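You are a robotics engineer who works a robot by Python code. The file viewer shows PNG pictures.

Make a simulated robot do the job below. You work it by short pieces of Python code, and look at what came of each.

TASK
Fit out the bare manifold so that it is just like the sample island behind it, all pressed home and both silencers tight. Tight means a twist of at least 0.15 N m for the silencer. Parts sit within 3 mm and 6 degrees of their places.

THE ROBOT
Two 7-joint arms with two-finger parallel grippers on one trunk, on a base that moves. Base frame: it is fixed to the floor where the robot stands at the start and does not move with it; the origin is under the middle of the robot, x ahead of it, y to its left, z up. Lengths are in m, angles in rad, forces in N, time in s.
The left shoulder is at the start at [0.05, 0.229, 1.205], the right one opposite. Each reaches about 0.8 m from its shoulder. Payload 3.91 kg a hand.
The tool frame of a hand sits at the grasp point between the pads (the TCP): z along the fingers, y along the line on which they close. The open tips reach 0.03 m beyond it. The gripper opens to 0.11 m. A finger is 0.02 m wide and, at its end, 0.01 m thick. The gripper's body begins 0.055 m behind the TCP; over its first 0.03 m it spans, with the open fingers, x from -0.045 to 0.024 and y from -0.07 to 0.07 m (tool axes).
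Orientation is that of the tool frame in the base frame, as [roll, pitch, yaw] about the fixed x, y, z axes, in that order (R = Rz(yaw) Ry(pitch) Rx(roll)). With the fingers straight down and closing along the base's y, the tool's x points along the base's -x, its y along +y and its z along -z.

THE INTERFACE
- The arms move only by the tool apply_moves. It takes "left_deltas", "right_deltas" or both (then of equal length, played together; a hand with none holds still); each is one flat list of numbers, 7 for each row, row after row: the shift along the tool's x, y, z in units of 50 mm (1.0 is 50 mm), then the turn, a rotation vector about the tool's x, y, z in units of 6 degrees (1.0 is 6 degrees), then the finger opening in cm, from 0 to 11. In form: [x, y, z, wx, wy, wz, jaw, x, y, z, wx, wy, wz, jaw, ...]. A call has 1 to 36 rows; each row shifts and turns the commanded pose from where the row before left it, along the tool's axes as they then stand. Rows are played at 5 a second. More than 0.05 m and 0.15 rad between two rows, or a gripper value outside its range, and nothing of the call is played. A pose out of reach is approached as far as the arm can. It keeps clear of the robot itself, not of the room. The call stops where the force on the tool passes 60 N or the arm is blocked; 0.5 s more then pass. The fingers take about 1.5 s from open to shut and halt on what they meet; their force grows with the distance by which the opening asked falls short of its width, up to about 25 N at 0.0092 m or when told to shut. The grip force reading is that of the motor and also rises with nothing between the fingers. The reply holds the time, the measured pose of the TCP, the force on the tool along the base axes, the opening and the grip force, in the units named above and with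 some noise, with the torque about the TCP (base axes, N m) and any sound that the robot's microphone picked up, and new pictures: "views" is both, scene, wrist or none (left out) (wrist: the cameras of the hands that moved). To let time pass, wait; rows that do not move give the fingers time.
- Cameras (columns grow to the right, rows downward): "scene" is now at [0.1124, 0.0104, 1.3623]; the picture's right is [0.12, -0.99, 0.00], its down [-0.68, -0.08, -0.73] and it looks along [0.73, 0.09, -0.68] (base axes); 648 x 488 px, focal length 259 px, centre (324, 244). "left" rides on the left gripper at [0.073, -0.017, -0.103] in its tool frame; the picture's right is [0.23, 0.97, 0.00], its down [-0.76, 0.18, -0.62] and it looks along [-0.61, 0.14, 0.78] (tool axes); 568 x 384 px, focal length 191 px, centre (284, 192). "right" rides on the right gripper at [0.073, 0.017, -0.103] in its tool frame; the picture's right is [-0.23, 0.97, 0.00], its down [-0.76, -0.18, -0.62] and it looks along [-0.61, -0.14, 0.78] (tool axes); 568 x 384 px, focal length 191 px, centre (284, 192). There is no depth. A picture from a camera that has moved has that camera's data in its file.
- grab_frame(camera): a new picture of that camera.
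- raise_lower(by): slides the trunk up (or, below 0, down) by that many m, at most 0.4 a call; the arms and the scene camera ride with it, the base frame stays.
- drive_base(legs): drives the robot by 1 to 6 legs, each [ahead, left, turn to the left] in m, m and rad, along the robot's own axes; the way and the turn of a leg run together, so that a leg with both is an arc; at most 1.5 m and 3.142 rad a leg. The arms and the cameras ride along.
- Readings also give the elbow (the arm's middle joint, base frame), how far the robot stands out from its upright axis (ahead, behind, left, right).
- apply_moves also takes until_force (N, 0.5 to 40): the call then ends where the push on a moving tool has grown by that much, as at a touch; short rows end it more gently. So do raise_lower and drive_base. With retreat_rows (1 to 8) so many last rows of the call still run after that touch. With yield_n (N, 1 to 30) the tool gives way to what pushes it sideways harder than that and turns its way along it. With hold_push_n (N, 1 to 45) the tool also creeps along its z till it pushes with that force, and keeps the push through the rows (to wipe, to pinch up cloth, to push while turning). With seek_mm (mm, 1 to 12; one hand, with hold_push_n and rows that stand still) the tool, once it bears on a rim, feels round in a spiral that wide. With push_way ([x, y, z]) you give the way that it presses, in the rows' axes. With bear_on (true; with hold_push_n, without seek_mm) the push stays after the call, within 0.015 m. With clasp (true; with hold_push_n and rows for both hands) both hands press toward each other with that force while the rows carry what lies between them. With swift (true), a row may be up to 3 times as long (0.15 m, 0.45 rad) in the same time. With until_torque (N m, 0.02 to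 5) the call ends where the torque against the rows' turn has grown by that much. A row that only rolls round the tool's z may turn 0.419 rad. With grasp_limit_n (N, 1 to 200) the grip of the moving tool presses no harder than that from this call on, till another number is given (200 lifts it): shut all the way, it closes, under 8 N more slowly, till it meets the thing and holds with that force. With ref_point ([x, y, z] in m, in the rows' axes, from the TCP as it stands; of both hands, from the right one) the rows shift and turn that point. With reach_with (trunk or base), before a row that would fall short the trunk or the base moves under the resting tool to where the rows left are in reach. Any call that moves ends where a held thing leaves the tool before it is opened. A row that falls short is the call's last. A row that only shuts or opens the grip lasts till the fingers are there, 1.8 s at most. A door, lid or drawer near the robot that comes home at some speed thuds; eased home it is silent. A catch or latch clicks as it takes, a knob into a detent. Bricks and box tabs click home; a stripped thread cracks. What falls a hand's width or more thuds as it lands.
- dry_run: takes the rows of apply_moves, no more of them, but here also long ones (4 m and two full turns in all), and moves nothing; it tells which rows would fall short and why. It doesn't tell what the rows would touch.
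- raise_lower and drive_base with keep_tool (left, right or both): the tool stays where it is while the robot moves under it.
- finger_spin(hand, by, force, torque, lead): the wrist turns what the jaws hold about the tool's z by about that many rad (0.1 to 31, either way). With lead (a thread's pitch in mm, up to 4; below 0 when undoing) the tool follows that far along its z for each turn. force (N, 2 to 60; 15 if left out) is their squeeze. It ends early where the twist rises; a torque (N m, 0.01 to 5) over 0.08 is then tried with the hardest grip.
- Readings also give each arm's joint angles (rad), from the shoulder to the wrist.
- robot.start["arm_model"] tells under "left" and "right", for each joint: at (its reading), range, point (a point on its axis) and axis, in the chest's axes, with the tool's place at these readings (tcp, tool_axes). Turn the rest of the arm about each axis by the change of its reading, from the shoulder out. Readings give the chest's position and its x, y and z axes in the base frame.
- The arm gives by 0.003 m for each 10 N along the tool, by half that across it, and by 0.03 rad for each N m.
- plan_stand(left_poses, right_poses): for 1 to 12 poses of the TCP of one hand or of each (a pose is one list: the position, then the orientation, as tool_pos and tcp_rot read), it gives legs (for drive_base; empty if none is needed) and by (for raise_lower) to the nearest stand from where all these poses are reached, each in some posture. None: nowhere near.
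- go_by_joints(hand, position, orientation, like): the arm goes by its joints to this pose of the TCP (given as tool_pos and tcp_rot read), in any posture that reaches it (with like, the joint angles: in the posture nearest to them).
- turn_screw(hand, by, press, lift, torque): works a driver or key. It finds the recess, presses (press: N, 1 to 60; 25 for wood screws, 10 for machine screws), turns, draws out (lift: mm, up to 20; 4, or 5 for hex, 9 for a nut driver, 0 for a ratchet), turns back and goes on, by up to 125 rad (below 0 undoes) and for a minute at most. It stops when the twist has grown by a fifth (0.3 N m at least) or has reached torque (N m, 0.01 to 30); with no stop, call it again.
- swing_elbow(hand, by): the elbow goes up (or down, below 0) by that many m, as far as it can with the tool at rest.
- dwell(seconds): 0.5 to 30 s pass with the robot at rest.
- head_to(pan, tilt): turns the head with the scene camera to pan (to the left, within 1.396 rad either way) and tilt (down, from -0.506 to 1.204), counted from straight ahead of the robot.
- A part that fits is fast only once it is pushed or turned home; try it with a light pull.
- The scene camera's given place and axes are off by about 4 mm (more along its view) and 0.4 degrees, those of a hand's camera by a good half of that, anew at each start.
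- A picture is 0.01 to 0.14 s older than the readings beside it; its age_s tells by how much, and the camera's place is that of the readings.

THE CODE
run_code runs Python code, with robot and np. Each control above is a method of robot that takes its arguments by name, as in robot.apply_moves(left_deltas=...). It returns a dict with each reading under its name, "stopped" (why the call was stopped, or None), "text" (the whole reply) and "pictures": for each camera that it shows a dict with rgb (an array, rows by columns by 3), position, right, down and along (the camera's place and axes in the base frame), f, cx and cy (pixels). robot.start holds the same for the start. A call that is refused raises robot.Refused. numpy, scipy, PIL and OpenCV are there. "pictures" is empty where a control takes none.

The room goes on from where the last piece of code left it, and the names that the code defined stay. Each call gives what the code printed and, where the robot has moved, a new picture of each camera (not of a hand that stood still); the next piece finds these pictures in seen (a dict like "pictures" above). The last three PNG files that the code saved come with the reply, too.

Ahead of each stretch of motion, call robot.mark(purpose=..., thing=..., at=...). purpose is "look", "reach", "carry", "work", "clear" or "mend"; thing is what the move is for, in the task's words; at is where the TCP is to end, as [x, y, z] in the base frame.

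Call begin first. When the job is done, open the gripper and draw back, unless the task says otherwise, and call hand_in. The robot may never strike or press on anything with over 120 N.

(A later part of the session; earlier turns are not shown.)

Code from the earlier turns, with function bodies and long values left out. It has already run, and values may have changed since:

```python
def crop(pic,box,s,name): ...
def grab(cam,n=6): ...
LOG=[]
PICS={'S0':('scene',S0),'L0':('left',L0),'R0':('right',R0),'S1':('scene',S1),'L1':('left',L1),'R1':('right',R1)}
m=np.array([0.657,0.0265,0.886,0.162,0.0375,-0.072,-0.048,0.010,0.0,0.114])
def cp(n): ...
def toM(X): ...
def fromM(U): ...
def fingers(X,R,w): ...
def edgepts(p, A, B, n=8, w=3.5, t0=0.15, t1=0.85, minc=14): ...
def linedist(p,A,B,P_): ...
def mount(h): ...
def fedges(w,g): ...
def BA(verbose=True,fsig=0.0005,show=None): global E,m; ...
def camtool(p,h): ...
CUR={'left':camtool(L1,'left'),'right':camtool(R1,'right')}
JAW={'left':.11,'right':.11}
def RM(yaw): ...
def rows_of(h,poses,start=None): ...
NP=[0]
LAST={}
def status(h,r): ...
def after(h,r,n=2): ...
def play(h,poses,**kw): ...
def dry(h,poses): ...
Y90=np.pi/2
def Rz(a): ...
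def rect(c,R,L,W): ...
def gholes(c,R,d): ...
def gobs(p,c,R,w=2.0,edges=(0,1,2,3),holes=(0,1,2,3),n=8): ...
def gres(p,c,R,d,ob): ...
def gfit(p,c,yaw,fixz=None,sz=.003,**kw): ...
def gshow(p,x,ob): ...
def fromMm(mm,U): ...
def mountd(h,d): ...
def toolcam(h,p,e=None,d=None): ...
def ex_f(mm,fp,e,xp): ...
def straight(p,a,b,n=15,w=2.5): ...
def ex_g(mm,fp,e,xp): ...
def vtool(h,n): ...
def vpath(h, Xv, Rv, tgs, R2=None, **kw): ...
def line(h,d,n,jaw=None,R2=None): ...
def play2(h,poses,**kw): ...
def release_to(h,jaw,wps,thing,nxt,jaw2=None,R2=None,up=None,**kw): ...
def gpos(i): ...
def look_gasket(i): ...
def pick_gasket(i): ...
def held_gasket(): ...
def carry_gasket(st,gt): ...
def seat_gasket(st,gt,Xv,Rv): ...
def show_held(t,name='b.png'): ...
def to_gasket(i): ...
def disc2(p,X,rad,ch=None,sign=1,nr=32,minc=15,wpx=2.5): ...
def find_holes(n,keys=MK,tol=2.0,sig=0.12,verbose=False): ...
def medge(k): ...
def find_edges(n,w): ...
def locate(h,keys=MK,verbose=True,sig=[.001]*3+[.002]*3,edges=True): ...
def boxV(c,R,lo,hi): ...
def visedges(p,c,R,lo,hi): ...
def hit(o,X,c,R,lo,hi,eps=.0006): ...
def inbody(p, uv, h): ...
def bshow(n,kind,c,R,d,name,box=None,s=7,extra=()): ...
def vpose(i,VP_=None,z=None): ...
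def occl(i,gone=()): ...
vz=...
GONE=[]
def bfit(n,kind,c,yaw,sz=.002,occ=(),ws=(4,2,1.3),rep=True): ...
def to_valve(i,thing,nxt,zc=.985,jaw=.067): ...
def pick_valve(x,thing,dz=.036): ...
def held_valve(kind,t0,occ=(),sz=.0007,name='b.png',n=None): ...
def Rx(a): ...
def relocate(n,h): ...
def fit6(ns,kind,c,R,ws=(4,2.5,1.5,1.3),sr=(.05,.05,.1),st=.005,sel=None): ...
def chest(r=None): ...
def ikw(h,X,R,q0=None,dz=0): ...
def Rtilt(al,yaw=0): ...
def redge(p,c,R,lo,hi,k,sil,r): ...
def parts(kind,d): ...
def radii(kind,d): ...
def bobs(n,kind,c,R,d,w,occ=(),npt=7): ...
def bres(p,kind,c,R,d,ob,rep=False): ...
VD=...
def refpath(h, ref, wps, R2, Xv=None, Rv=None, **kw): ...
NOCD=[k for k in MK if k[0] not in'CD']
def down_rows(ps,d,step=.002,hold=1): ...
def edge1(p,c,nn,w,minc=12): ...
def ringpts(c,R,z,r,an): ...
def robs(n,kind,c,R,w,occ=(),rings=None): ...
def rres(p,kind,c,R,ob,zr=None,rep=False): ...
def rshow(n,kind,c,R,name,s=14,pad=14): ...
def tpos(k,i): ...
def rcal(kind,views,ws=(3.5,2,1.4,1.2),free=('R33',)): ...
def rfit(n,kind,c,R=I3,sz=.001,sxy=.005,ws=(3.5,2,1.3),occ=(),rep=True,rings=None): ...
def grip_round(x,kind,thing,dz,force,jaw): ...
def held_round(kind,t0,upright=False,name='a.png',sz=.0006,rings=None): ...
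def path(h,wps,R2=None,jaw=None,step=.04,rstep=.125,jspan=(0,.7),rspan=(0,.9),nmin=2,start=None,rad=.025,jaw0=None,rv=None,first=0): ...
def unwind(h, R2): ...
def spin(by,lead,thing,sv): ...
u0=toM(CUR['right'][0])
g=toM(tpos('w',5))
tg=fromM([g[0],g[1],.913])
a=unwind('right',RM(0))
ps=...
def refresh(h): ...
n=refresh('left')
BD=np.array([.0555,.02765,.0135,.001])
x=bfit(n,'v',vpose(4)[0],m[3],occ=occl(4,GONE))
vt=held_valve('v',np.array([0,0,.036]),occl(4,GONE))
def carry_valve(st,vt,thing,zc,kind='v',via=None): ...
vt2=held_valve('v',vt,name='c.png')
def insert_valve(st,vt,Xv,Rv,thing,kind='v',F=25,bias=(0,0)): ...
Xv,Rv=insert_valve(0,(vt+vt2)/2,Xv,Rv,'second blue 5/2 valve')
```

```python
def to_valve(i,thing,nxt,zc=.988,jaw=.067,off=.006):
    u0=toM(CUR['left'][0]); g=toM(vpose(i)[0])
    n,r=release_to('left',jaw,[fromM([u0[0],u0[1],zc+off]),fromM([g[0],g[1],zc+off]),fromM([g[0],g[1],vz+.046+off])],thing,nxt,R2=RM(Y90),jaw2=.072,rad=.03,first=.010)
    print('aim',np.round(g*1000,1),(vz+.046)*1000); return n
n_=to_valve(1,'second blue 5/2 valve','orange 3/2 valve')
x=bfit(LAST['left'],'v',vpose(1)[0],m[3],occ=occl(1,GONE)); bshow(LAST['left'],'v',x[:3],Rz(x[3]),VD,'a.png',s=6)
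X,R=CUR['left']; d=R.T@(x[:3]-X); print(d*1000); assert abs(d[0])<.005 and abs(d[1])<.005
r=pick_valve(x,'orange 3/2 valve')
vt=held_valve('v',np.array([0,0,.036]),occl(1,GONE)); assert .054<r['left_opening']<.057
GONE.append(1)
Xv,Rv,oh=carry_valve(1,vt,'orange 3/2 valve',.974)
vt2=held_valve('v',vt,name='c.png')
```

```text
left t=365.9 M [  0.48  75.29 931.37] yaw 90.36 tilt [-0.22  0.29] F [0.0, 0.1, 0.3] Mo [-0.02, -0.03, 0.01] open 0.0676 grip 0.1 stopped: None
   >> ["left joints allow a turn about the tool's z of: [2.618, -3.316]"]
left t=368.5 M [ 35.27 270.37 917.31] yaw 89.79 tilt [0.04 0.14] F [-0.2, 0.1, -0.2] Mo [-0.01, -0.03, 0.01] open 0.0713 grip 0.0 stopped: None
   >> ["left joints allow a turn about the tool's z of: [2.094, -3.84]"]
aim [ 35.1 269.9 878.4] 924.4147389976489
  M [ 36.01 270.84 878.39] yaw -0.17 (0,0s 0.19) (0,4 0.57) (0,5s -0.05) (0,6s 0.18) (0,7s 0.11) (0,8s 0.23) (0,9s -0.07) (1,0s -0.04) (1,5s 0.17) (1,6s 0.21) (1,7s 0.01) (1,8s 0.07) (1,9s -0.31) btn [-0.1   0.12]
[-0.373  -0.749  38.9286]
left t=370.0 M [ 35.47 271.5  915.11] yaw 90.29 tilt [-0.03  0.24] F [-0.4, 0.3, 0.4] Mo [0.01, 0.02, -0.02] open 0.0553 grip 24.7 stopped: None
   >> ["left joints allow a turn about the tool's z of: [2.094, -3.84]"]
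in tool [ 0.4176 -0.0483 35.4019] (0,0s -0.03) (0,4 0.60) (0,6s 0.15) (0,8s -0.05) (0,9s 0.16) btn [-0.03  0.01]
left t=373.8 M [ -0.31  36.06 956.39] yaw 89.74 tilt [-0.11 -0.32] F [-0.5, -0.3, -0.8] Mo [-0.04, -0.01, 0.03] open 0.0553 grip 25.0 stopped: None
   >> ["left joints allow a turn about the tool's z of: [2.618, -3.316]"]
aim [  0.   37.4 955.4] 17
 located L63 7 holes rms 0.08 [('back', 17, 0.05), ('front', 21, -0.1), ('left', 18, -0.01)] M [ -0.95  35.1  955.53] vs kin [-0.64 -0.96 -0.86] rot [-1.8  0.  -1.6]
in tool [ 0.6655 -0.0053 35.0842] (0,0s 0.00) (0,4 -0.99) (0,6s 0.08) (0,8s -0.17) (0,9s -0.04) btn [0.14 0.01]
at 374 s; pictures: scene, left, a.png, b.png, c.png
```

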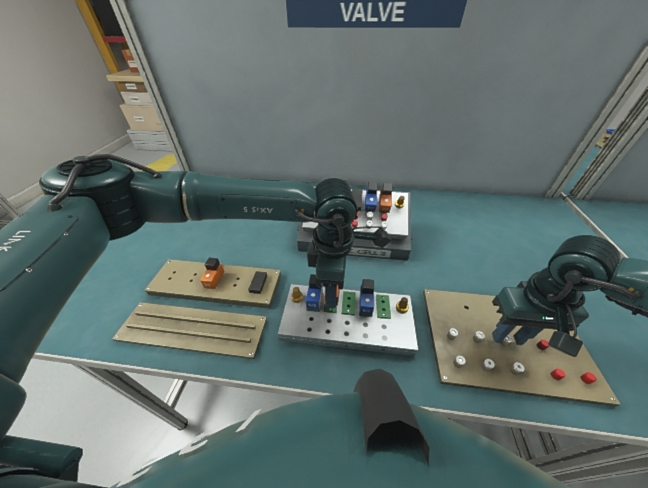

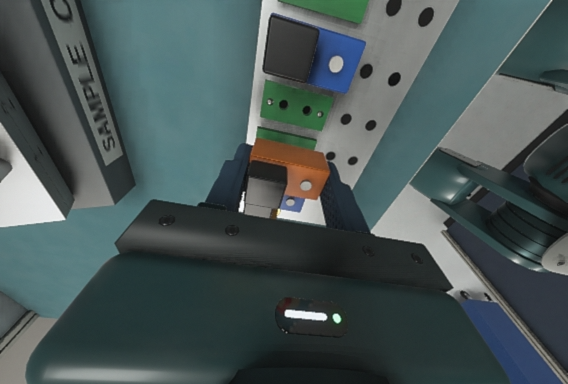

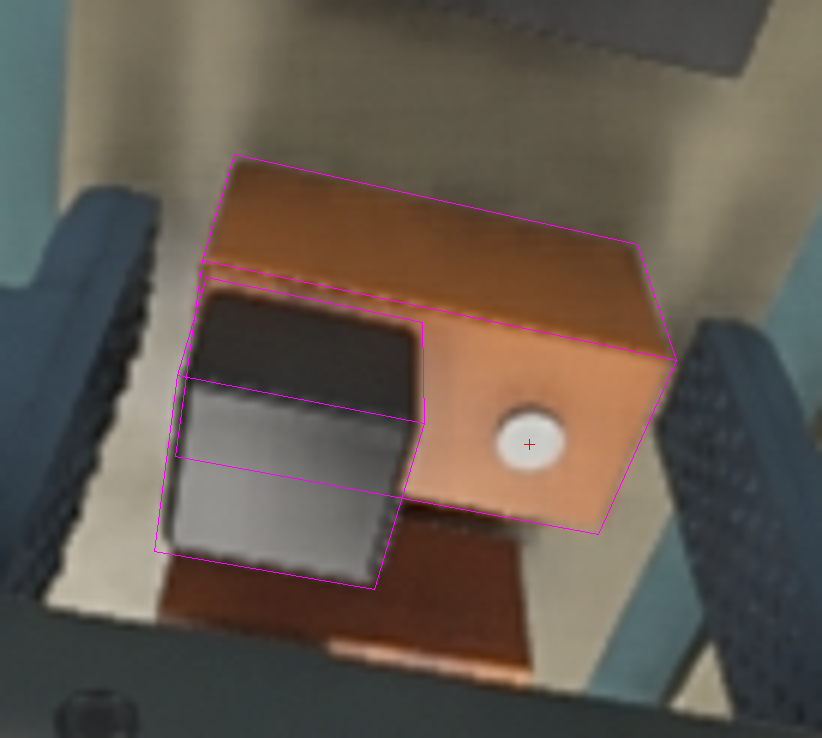

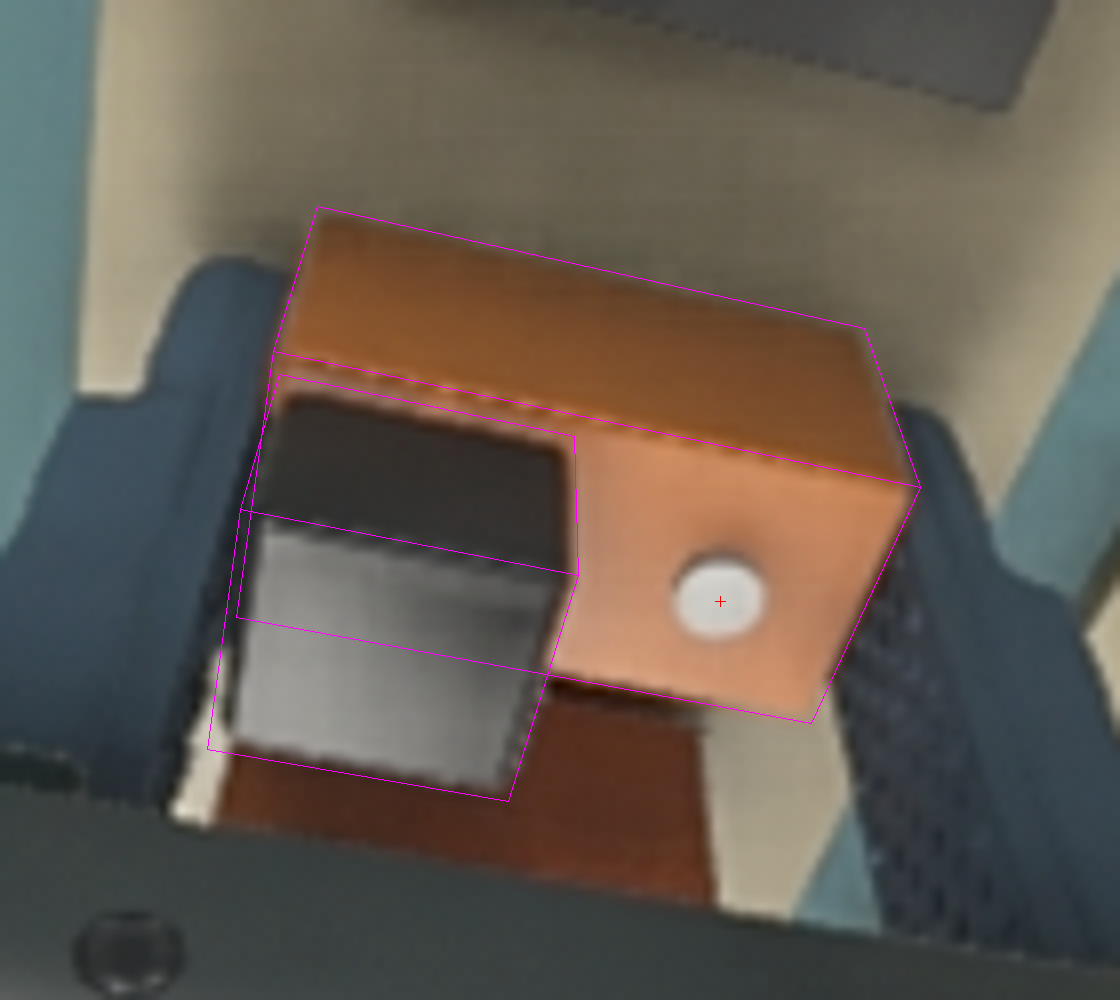

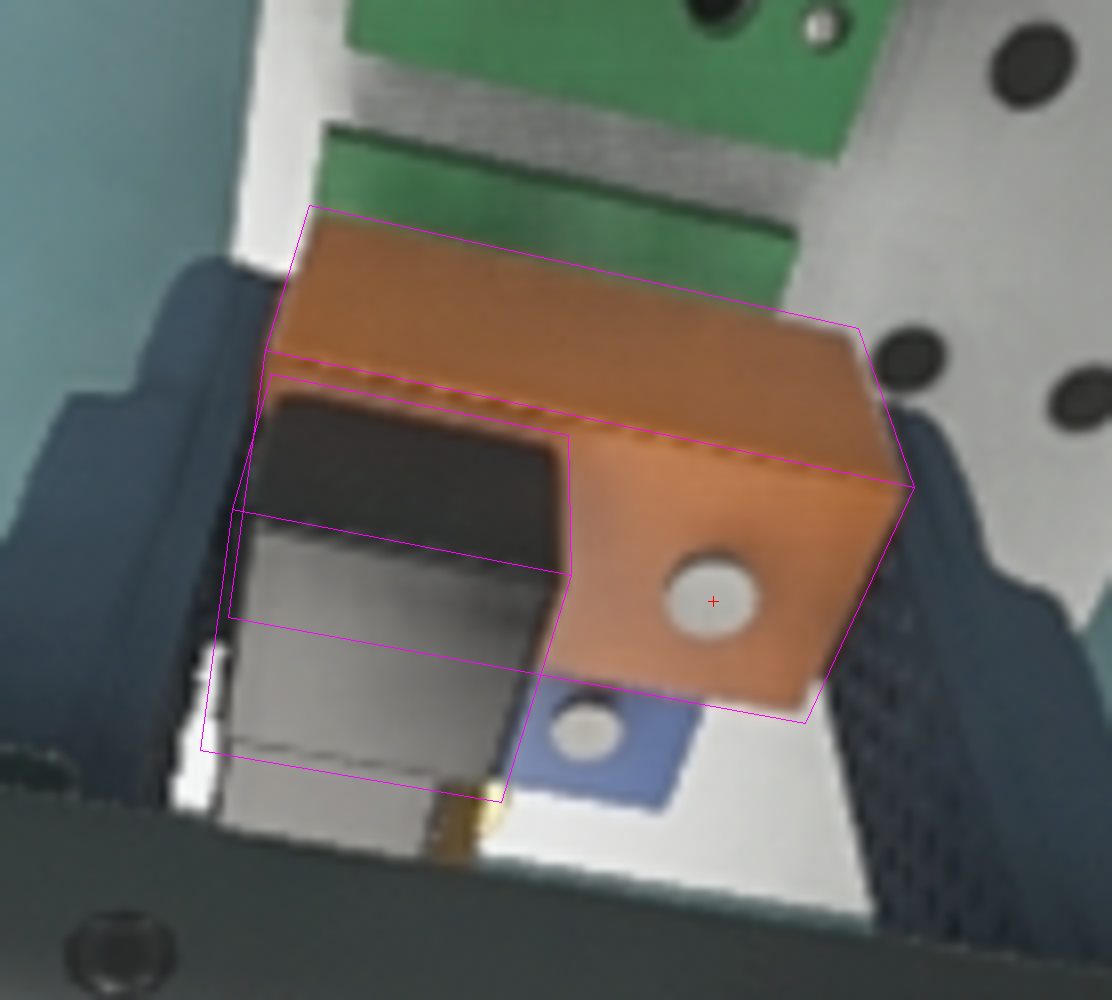

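```python
Xv,Rv=insert_valve(1,(vt+vt2)/2,Xv,Rv,'orange 3/2 valve')
```

```text
left t=377.0 M [  1.18  39.45 937.1 ] yaw 90.39 tilt [-0.3   0.01] F [-0.8, 0.1, -0.9] Mo [0.0, -0.05, 0.0] open 0.0553 grip 24.8 stopped: stopped in row 13 (left hand): the force on the tool changed by as much as was asked; the commanded pose now lies on the row's line, as far along as the tool got
   >> ["left joints allow a turn about the tool's z of: [2.618, -3.316]", "stopped in row 13 (left hand): the force on the tool changed by as much as was asked; the commanded pose now lies on the row's line, as far along as the tool got"]
 located L64 7 holes rms 0.05 [('back', 15, 0.1), ('front', 21, -0.09)] M [ -0.04  37.76 936.57] vs kin [-1.23 -1.69 -0.52] rot [-2.4 -0.2 -2.5]
part at [  0.16  37.11 901.33]
left t=378.4 M [  1.06  38.2  931.4 ] yaw 90.34 tilt [-0.19  0.3 ] F [-3.0, 3.8, 23.6] Mo [0.19, 0.32, 0.0] open 0.0553 grip 24.4 stopped: None
   >> ["left joints allow a turn about the tool's z of: [2.618, -3.316]", 'heard: snap']
['left_mean force: [-2.24, 2.03, 15.17]']
 located L65 6 holes rms 0.06 [('back', 13, 0.08), ('front', 21, -0.05)] M [  0.15  37.27 930.89] vs kin [-0.91 -0.92 -0.5 ] rot [-2.9  0.2 -2.1]
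in tool [ 0.5789 -0.0507 34.9143] (0,0s 0.25) (0,4 -0.87) (0,6s 0.05) (0,8s 0.09) (0,9s 0.11) btn [ 0.24 -0.04]
part at [  0.32  36.76 895.98]
at 378 s; pictures: scene, left, b.png
```

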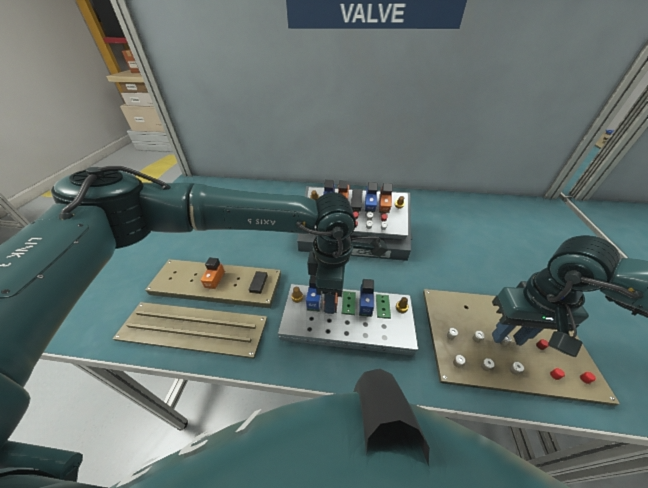

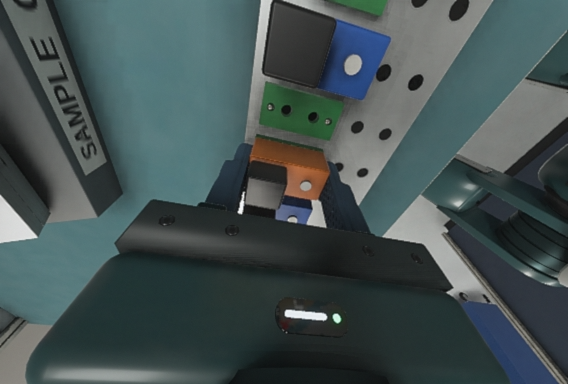

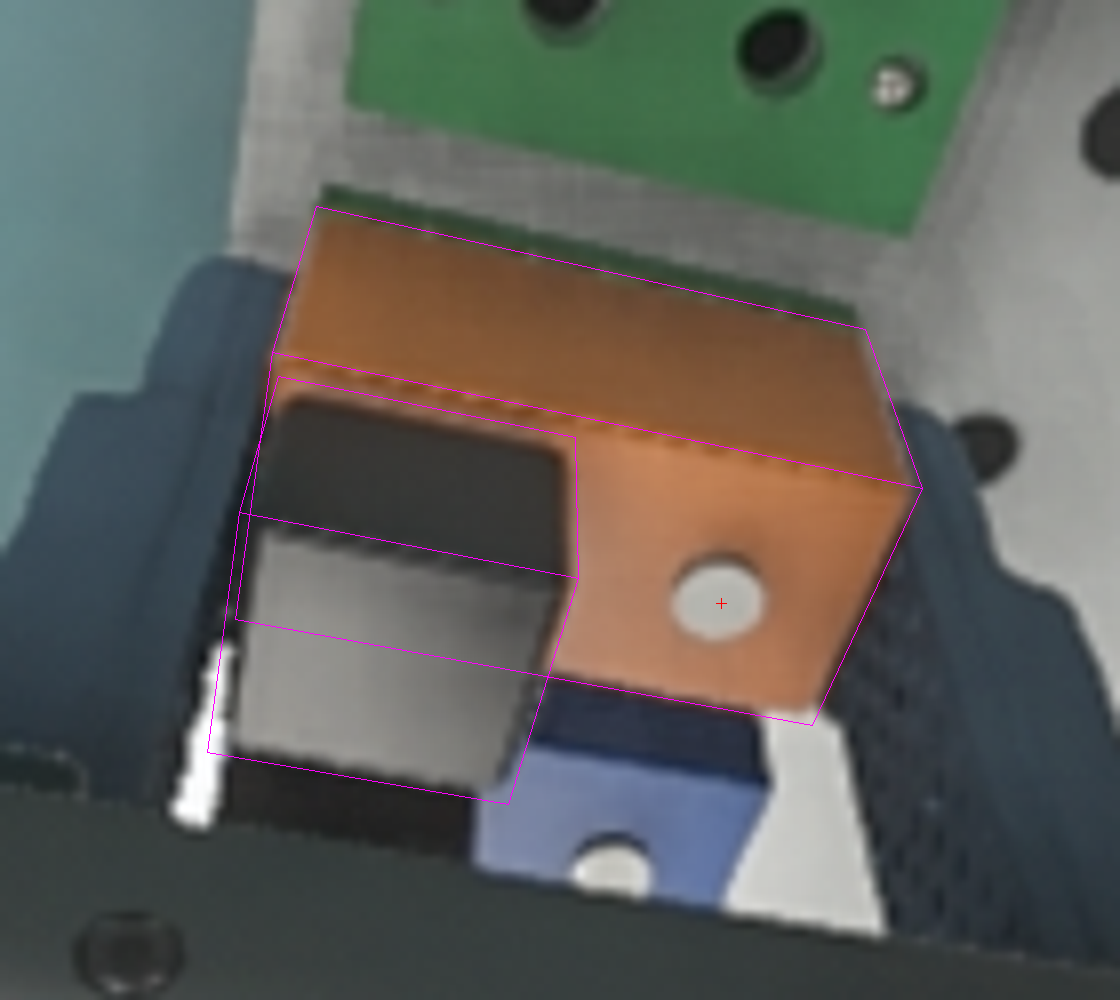

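```python
n_=to_valve(0,'orange 3/2 valve','blanking plate',zc=.982,off=.011)
x=bfit(LAST['left'],'b',vpose(0)[0],m[3],occ=occl(0,GONE),sz=.001); bshow(LAST['left'],'b',x[:3],Rz(x[3]),BD,'a.png',s=8)
X,R=CUR['left']; d=R.T@(x[:3]-X); print(d*1000)
```

```text
left t=379.8 M [  0.7   36.77 931.17] yaw 90.32 tilt [0.06 0.43] F [-0.1, -0.2, -0.9] Mo [0.0, -0.03, -0.01] open 0.0674 grip 0.0 stopped: None
   >> ["left joints allow a turn about the tool's z of: [2.618, -3.316]"]
left t=382.2 M [ 37.56 216.9  921.19] yaw 90.22 tilt [-0.25 -0.35] F [0.1, -0.3, -0.5] Mo [-0.05, 0.0, -0.03] open 0.0713 grip 0.0 stopped: None
   >> ["left joints allow a turn about the tool's z of: [2.269, -3.665]"]
aim [ 34.9 214.8 878.4] 924.4147389976489
  M [ 37.1  216.03 879.86] yaw -0.11 (0,0s 0.20) (0,4 -0.20) (0,5s 2.05) (0,6s 0.19) (0,7s -0.03) (0,8s 0.03) (0,9s -0.10) 
[ 0.5932  0.6083 41.3395]
at 382 s; pictures: scene, left, a.png
```

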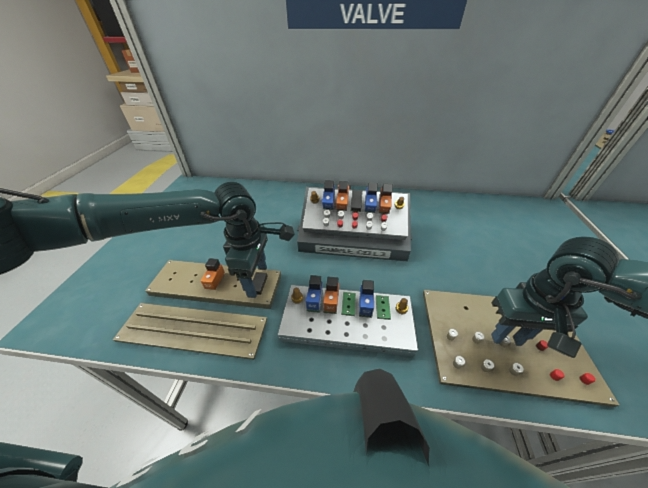

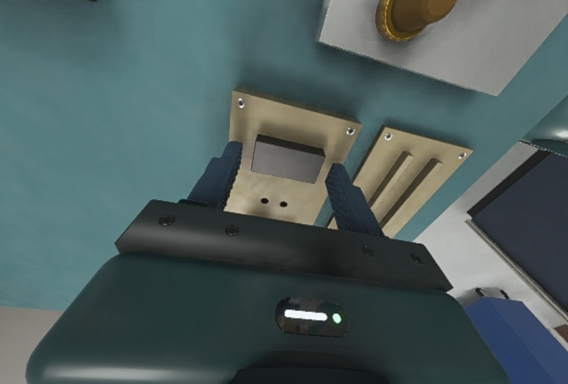

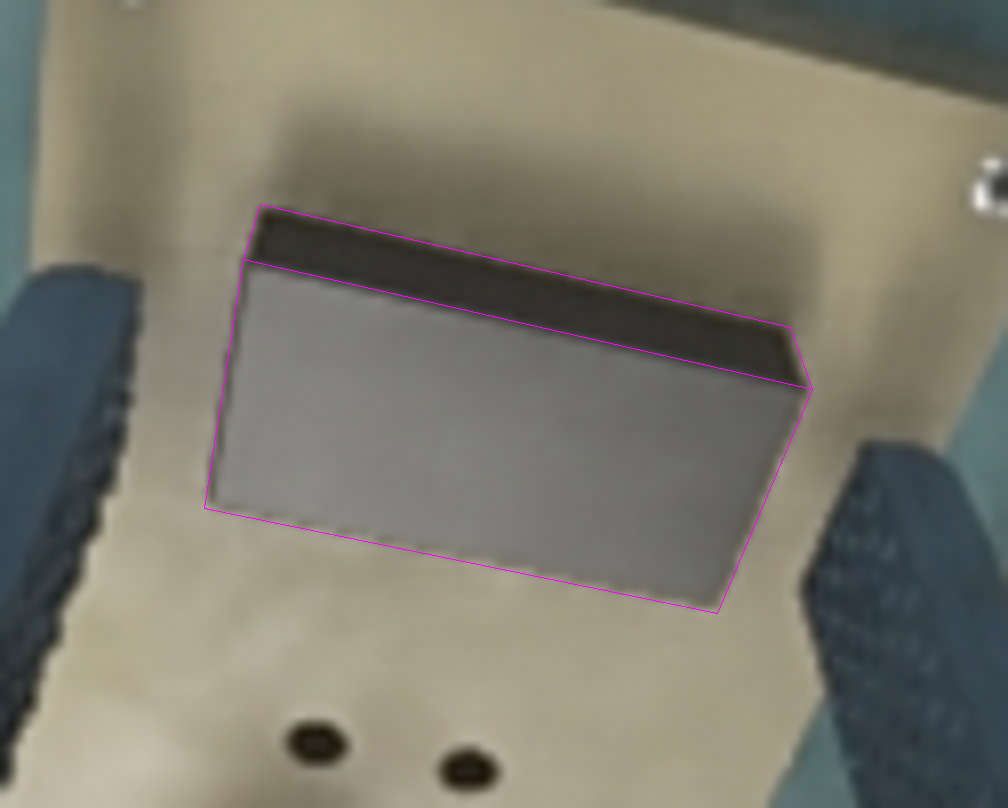

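```python
r=pick_valve(x,'blanking plate',dz=.0335)
vt=held_valve('b',np.array([0,0,.0335]),occl(0,GONE),sz=.001); assert .054<r['left_opening']<.057
GONE.append(0)
Xv,Rv,oh=carry_valve(2,vt,'blanking plate',.975)
occ3=[(fromM([0,(2-s)*m[4],.8948]),Rz(m[3]),*b) for s in(0,1,3) for b in parts('v',VD)]
vt2=held_valve('b',vt,occ3,name='c.png',sz=.001)
```

```text
left t=383.8 M [ 36.28 215.82 913.71] yaw 89.63 tilt [-0.08  0.02] F [0.1, 0.1, -0.2] Mo [-0.03, -0.04, -0.01] open 0.0551 grip 25.3 stopped: None
   >> ["left joints allow a turn about the tool's z of: [2.269, -3.665]"]
in tool [ 0.2976  0.0427 34.1419] (0,0s 0.27) (0,4 -0.12) (0,6s 0.23) (0,8s 0.18) (0,9s -0.27) 
left t=385.9 M [  25.62  165.09 1008.8 ] yaw 90.14 tilt [ 0.15 -0.16] F [-0.5, -0.1, 0.2] Mo [0.01, 0.03, -0.03] open 0.0 grip 19.3 stopped: stopped in row 9 (left hand): the held thing left the tool; the commanded pose is now the measured one
   >> ["left joints allow a turn about the tool's z of: [2.443, -3.491]", 'stopped in row 9 (left hand): the held thing left the tool; the commanded pose is now the measured one']
aim [  0.     0.3  954.14] 16
 located L69 3 holes rms 0.11 [('back', 30, 0.02), ('front', 30, -0.15), ('left', 30, 0.05)] M [  25.95  164.06 1008.51] vs kin [ 0.33 -1.03 -0.3 ] rot [-1.9 -1.  -3. ]
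in tool [-0.2974 -0.01   34.5123] (0,4 0.65) (0,8s 0.31)
at 386 s; pictures: scene, left, b.png, c.png
```

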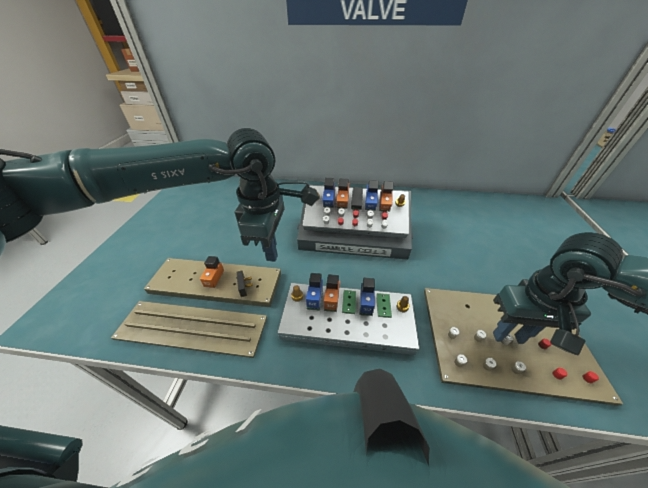

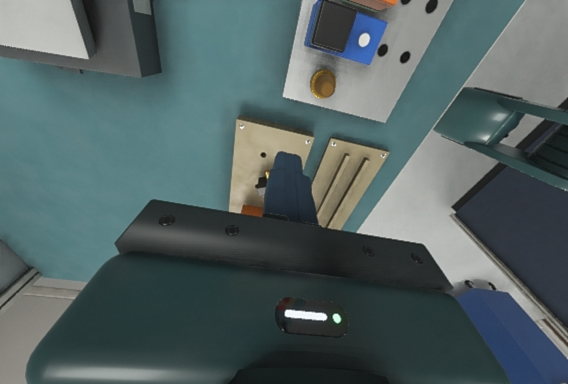

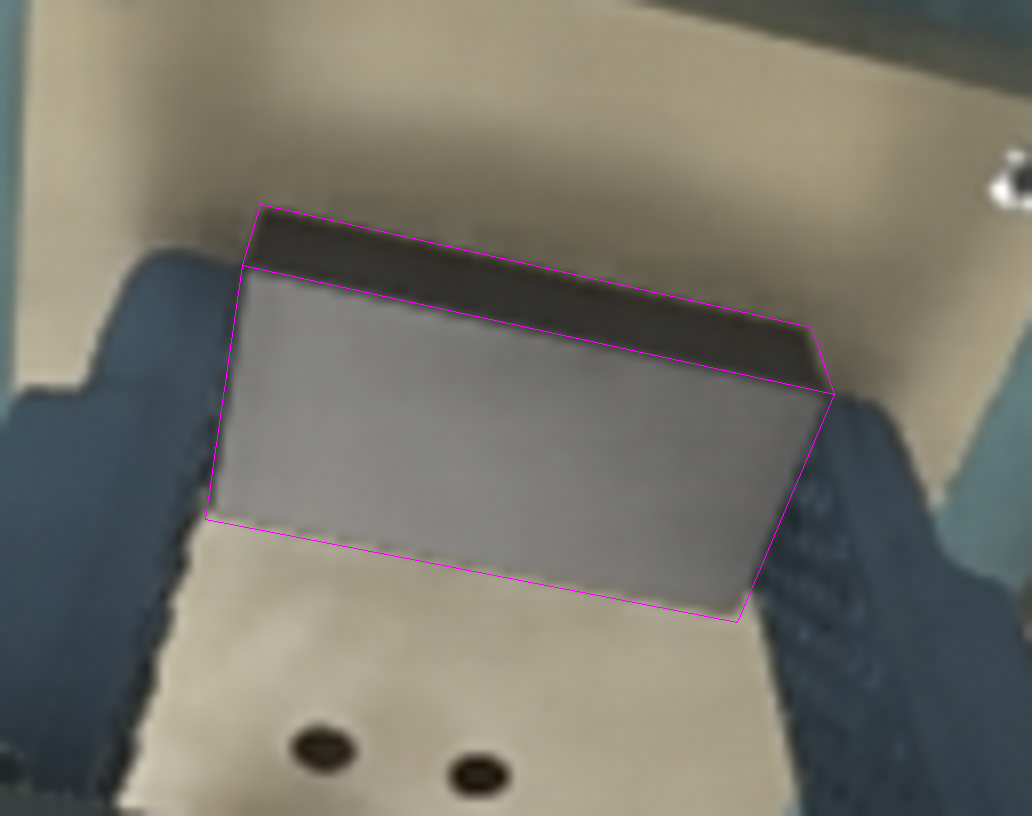

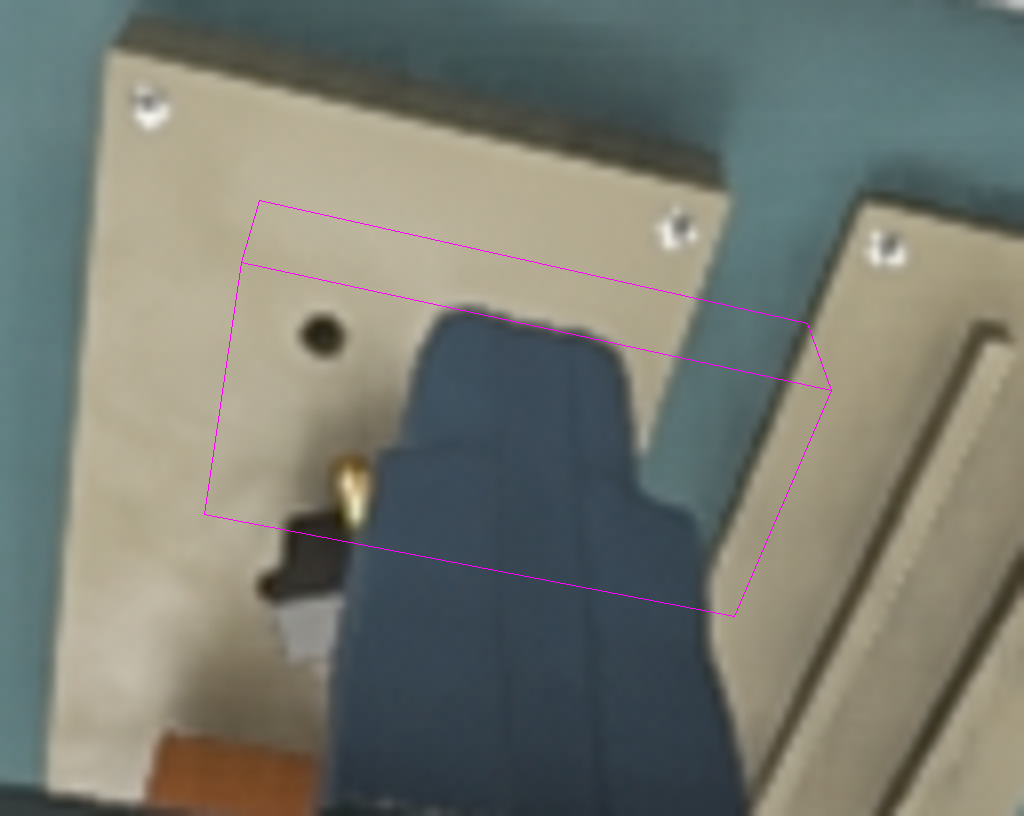

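```python
GONE.remove(0)
Sx=grab('scene',3); PICS['S8']=('scene',Sx); crop(Sx,(190,245,290,310),14,'a.png'); crop(Sx,(270,260,430,360),9,'b.png')
print(LOG[-1]['text'][-500:])
```

```text
-2.32]
right_elbow: [0.475, -0.515, 1.1468]
left joints allow a turn about the tool's z of: [2.443, -3.491]
trunk travel left (down, up): [-0.425, 0.078]
robot x, y, heading: [0.2202, -0.0398, 0.161]
stands out: [0.518, 0.295, 0.481, 0.573]
chest position: [0.2205, -0.0405, 1.2043]
chest axes: [[0.9873, 0.1588, 0.0], [-0.1588, 0.9873, -0.0001], [0.0, 0.0001, 1.0]]
head pan, tilt: [0.126, 0.75]
stopped in row 9 (left hand): the held thing left the tool; the commanded pose is now the measured one
at 386 s; pictures: a.png, b.png
```

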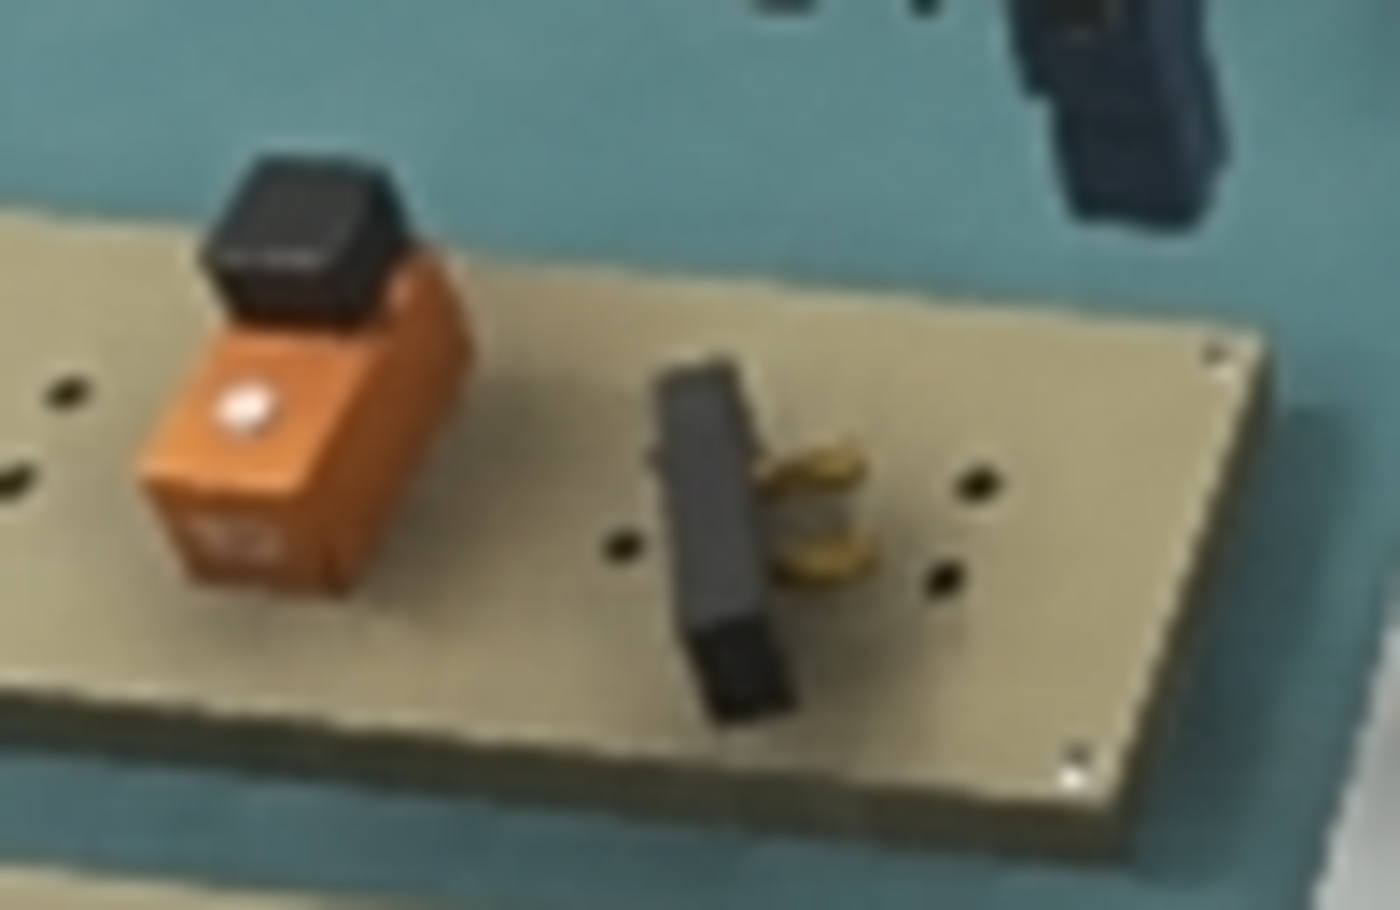

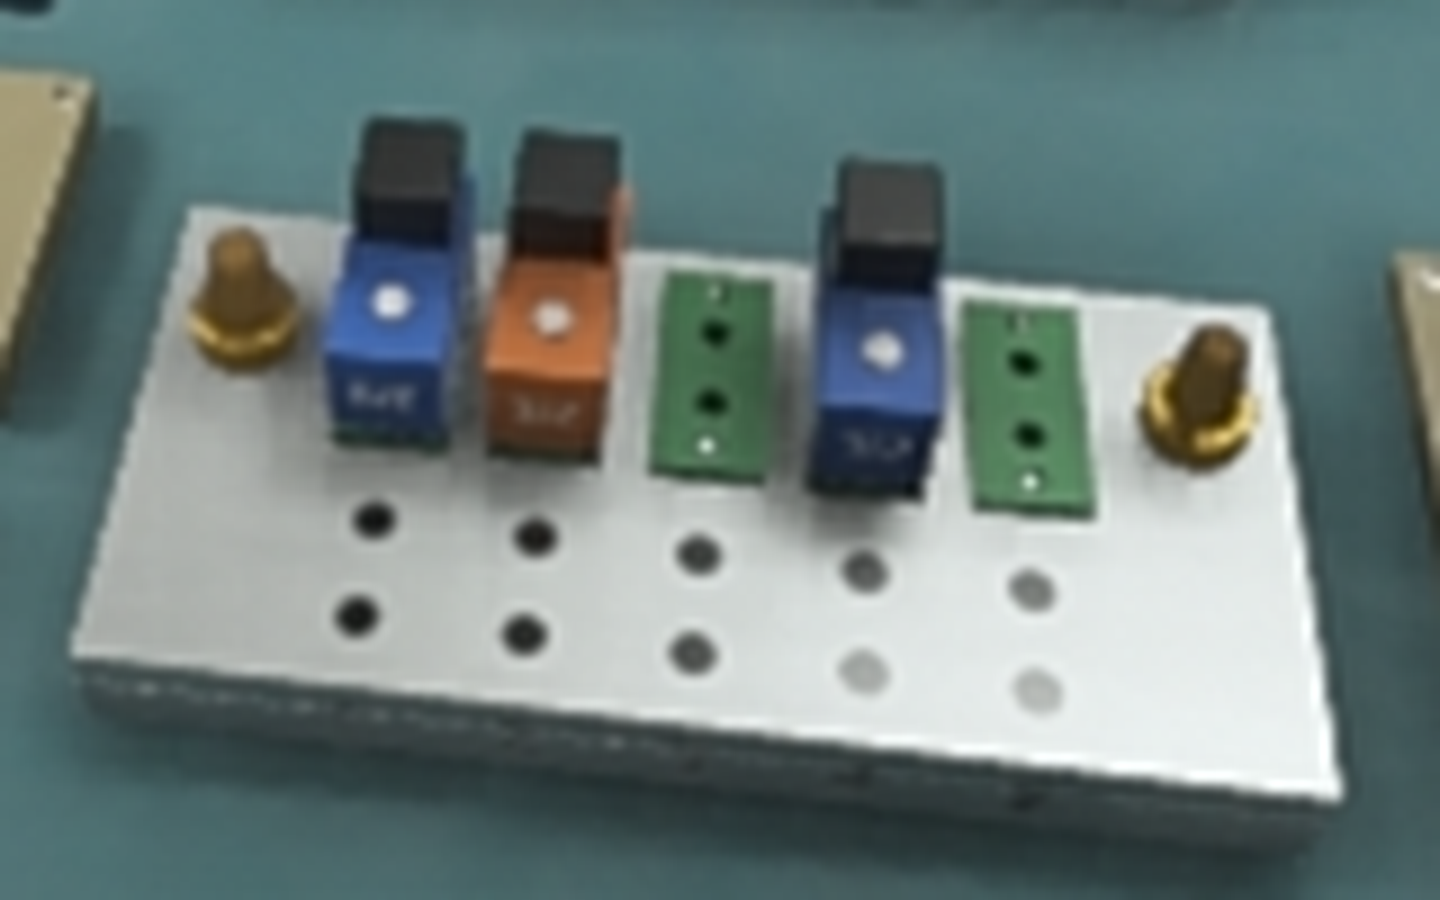

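```python
refresh('left'); JAW['left']=0.0
g=toM(vpose(2)[0]); tg=fromM([g[0],g[1],vz+.046])
ps=path('left',[fromM([g[0],g[1],1.0]),tg],RM(Y90),jaw=.072,jspan=(0,.55),step=.028,rad=.04)
robot.mark(purpose='reach',thing='second orange 3/2 valve',at=list(map(float,tg)))
r=play('left',ps); LB=LAST['left']
x=bfit(LB,'v',vpose(2)[0],m[3]); X,R=CUR['left']; d=R.T@(x[:3]-X); print(d*1000)
crop(cp(LB),(200,0,400,220),6,'a.png')
```

```text
left [  25.62  165.09 1008.8 ]
left t=388.4 M [ 37.32 326.12 924.88] yaw 89.97 tilt [0.06 0.02] F [0.6, -0.9, -0.5] Mo [-0.02, 0.02, 0.0] open 0.0718 grip 0.1 stopped: None
   >> ["left joints allow a turn about the tool's z of: [1.92, -3.84]"]
  M [ 36.68 326.21 878.49] yaw 0.05 (0,0s 0.10) (0,4 -0.07) (0,5s -0.08) (0,6s -0.18) (0,7s 0.02) (0,8s 0.33) (0,9s 0.01) (1,0s 0.12) (1,4 -0.95) (1,5s 0.17) (1,6s 0.52) (1,7s 0.27) (1,8s 0.06) (1,9s -0.14) btn [-0.12  0.1 ]
[-0.061   0.5925 46.3949]
at 388 s; pictures: scene, left, a.png
```

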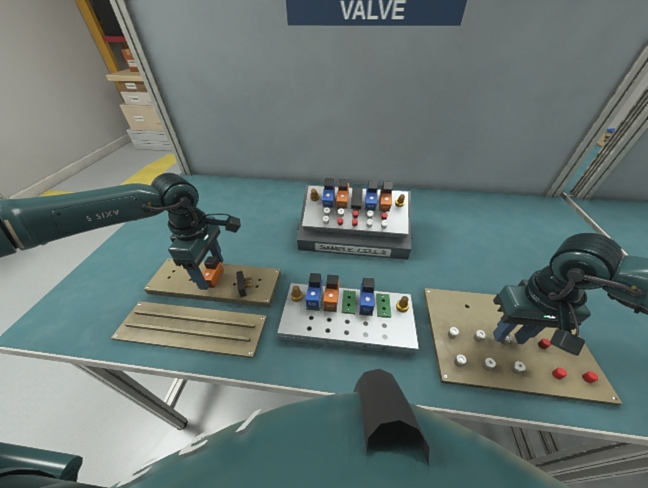

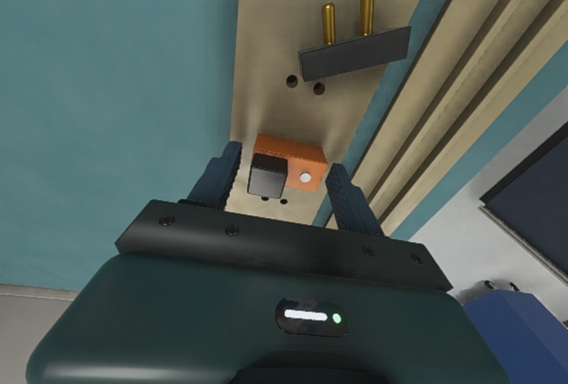

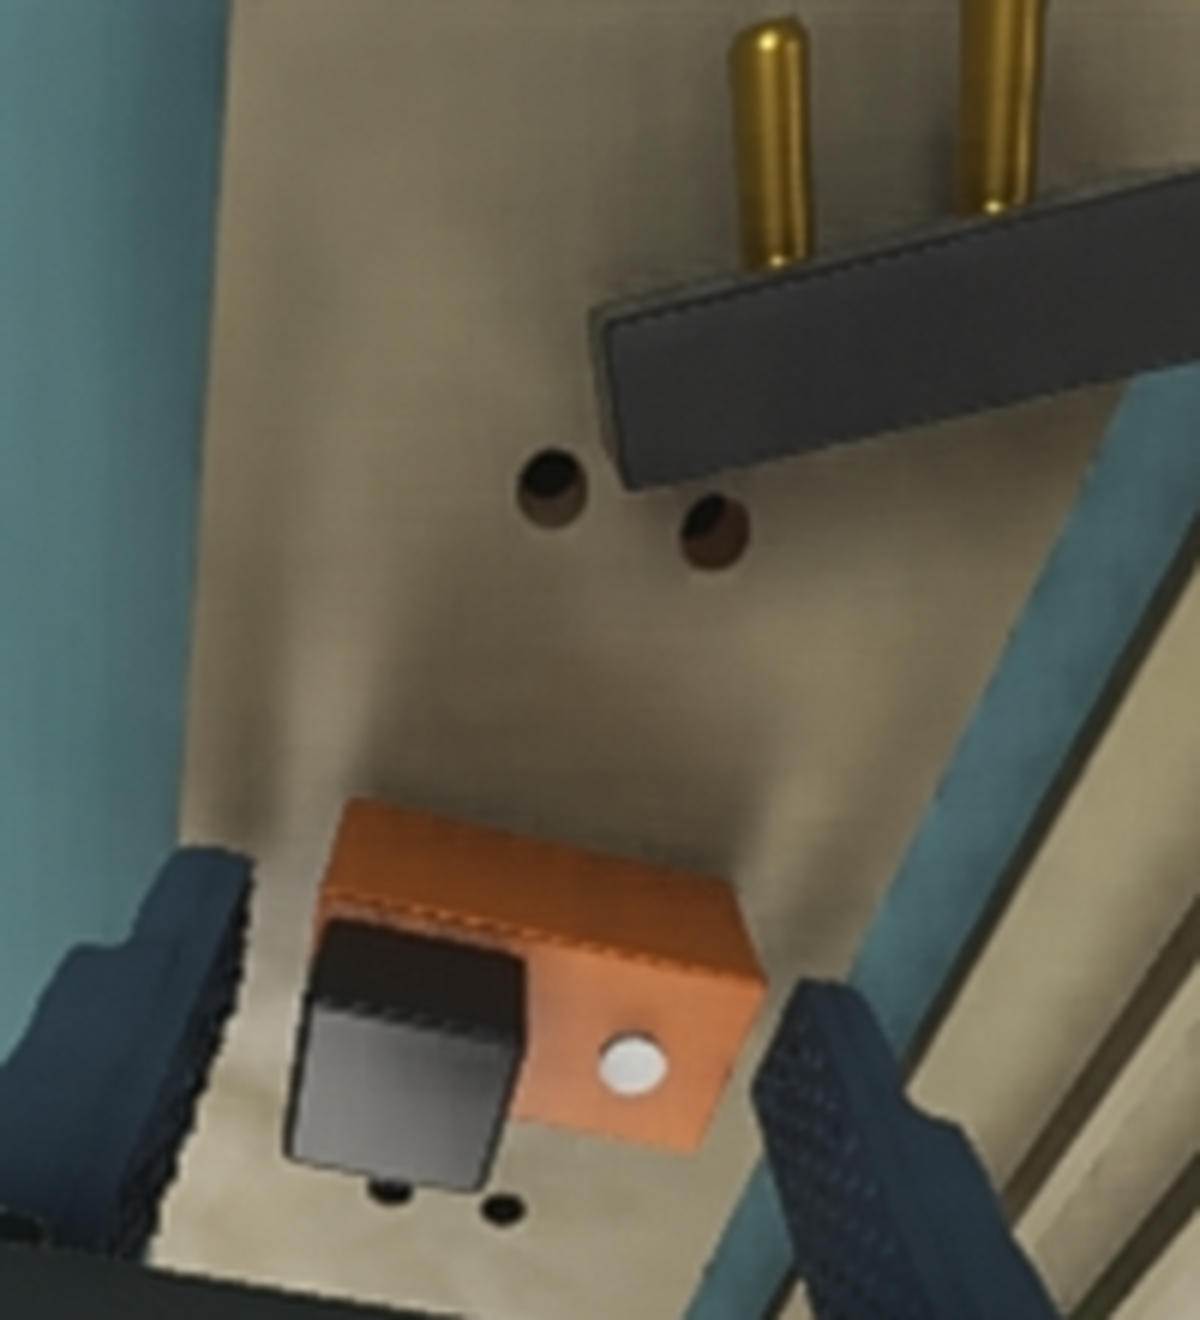

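```python
def pick_valve(x,thing,dz=.036,F=17):
    tg=x[:3]+[0,0,dz]; ps=path('left',[tg],RM(Y90),step=.008,jaw=.064); ps.append((ps[-1][0],ps[-1][1],0.0))
    robot.mark(purpose='reach',thing=thing,at=list(map(float,tg)))
    return play('left',ps,grasp_limit_n=F)
r=pick_valve(x,'second orange 3/2 valve',dz=.034); LB2=LAST['left']
vt=held_valve('v',np.array([0,0,.034])); assert .054<r['left_opening']<.057
GONE.append(2)
u0=toM(CUR['left'][0]); v=-2*m[4]+vt[0]; z=vt[2]; tg=fromM([0,v,.921+z])
ps=path('left',[fromM([u0[0],u0[1],.917+z]),fromM([-.08,u0[1]-.02,.92+z]),fromM([-.08,v,.926+z]),fromM([-.015,v,.926+z]),tg],RM(Y90),rad=.018,step=.03)
for X_,R_,j in ps: print(np.round(toM(X_)*1000-[0,0,z*1000]),end=' ')
print(len(ps)); dry('left',ps)
```

```text
left t=389.7 M [ 37.35 325.28 912.48] yaw 89.99 tilt [ 0.02 -0.04] F [-0.2, -0.1, -0.3] Mo [-0.03, -0.04, 0.0] open 0.0558 grip 16.0 stopped: None
   >> ["left joints allow a turn about the tool's z of: [1.92, -3.84]"]
in tool [ 0.2353  0.0052 32.7179] (0,0s -0.20) (0,4 -0.40) (0,6s -0.02) (0,8s -0.32) (0,9s 0.23) btn [-0.07  0.08]
[ 37. 325. 888.] [ 37. 325. 900.] [ 33. 324. 913.] [ 17. 322. 918.] [ -2. 319. 918.] [-24. 315. 919.] [-47. 311. 919.] [-71. 305. 920.] [-80. 281. 920.] [-80. 254. 921.] [-80. 225. 921.] [-80. 196. 922.] [-80. 166. 922.] [-80. 136. 923.] [-80. 106. 923.] [-80.  77. 924.] [-80.  48. 924.] [-80.  21. 925.] [-80.  -6. 925.] [-80. -31. 925.] [-80. -55. 926.] [-70. -72. 926.] [-51. -74. 926.] [-34. -74. 926.] [-19. -74. 926.] [ -8. -74. 924.] [ -0. -74. 921.] 27
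every row is in reach
at 390 s; pictures: scene, left, b.png
```

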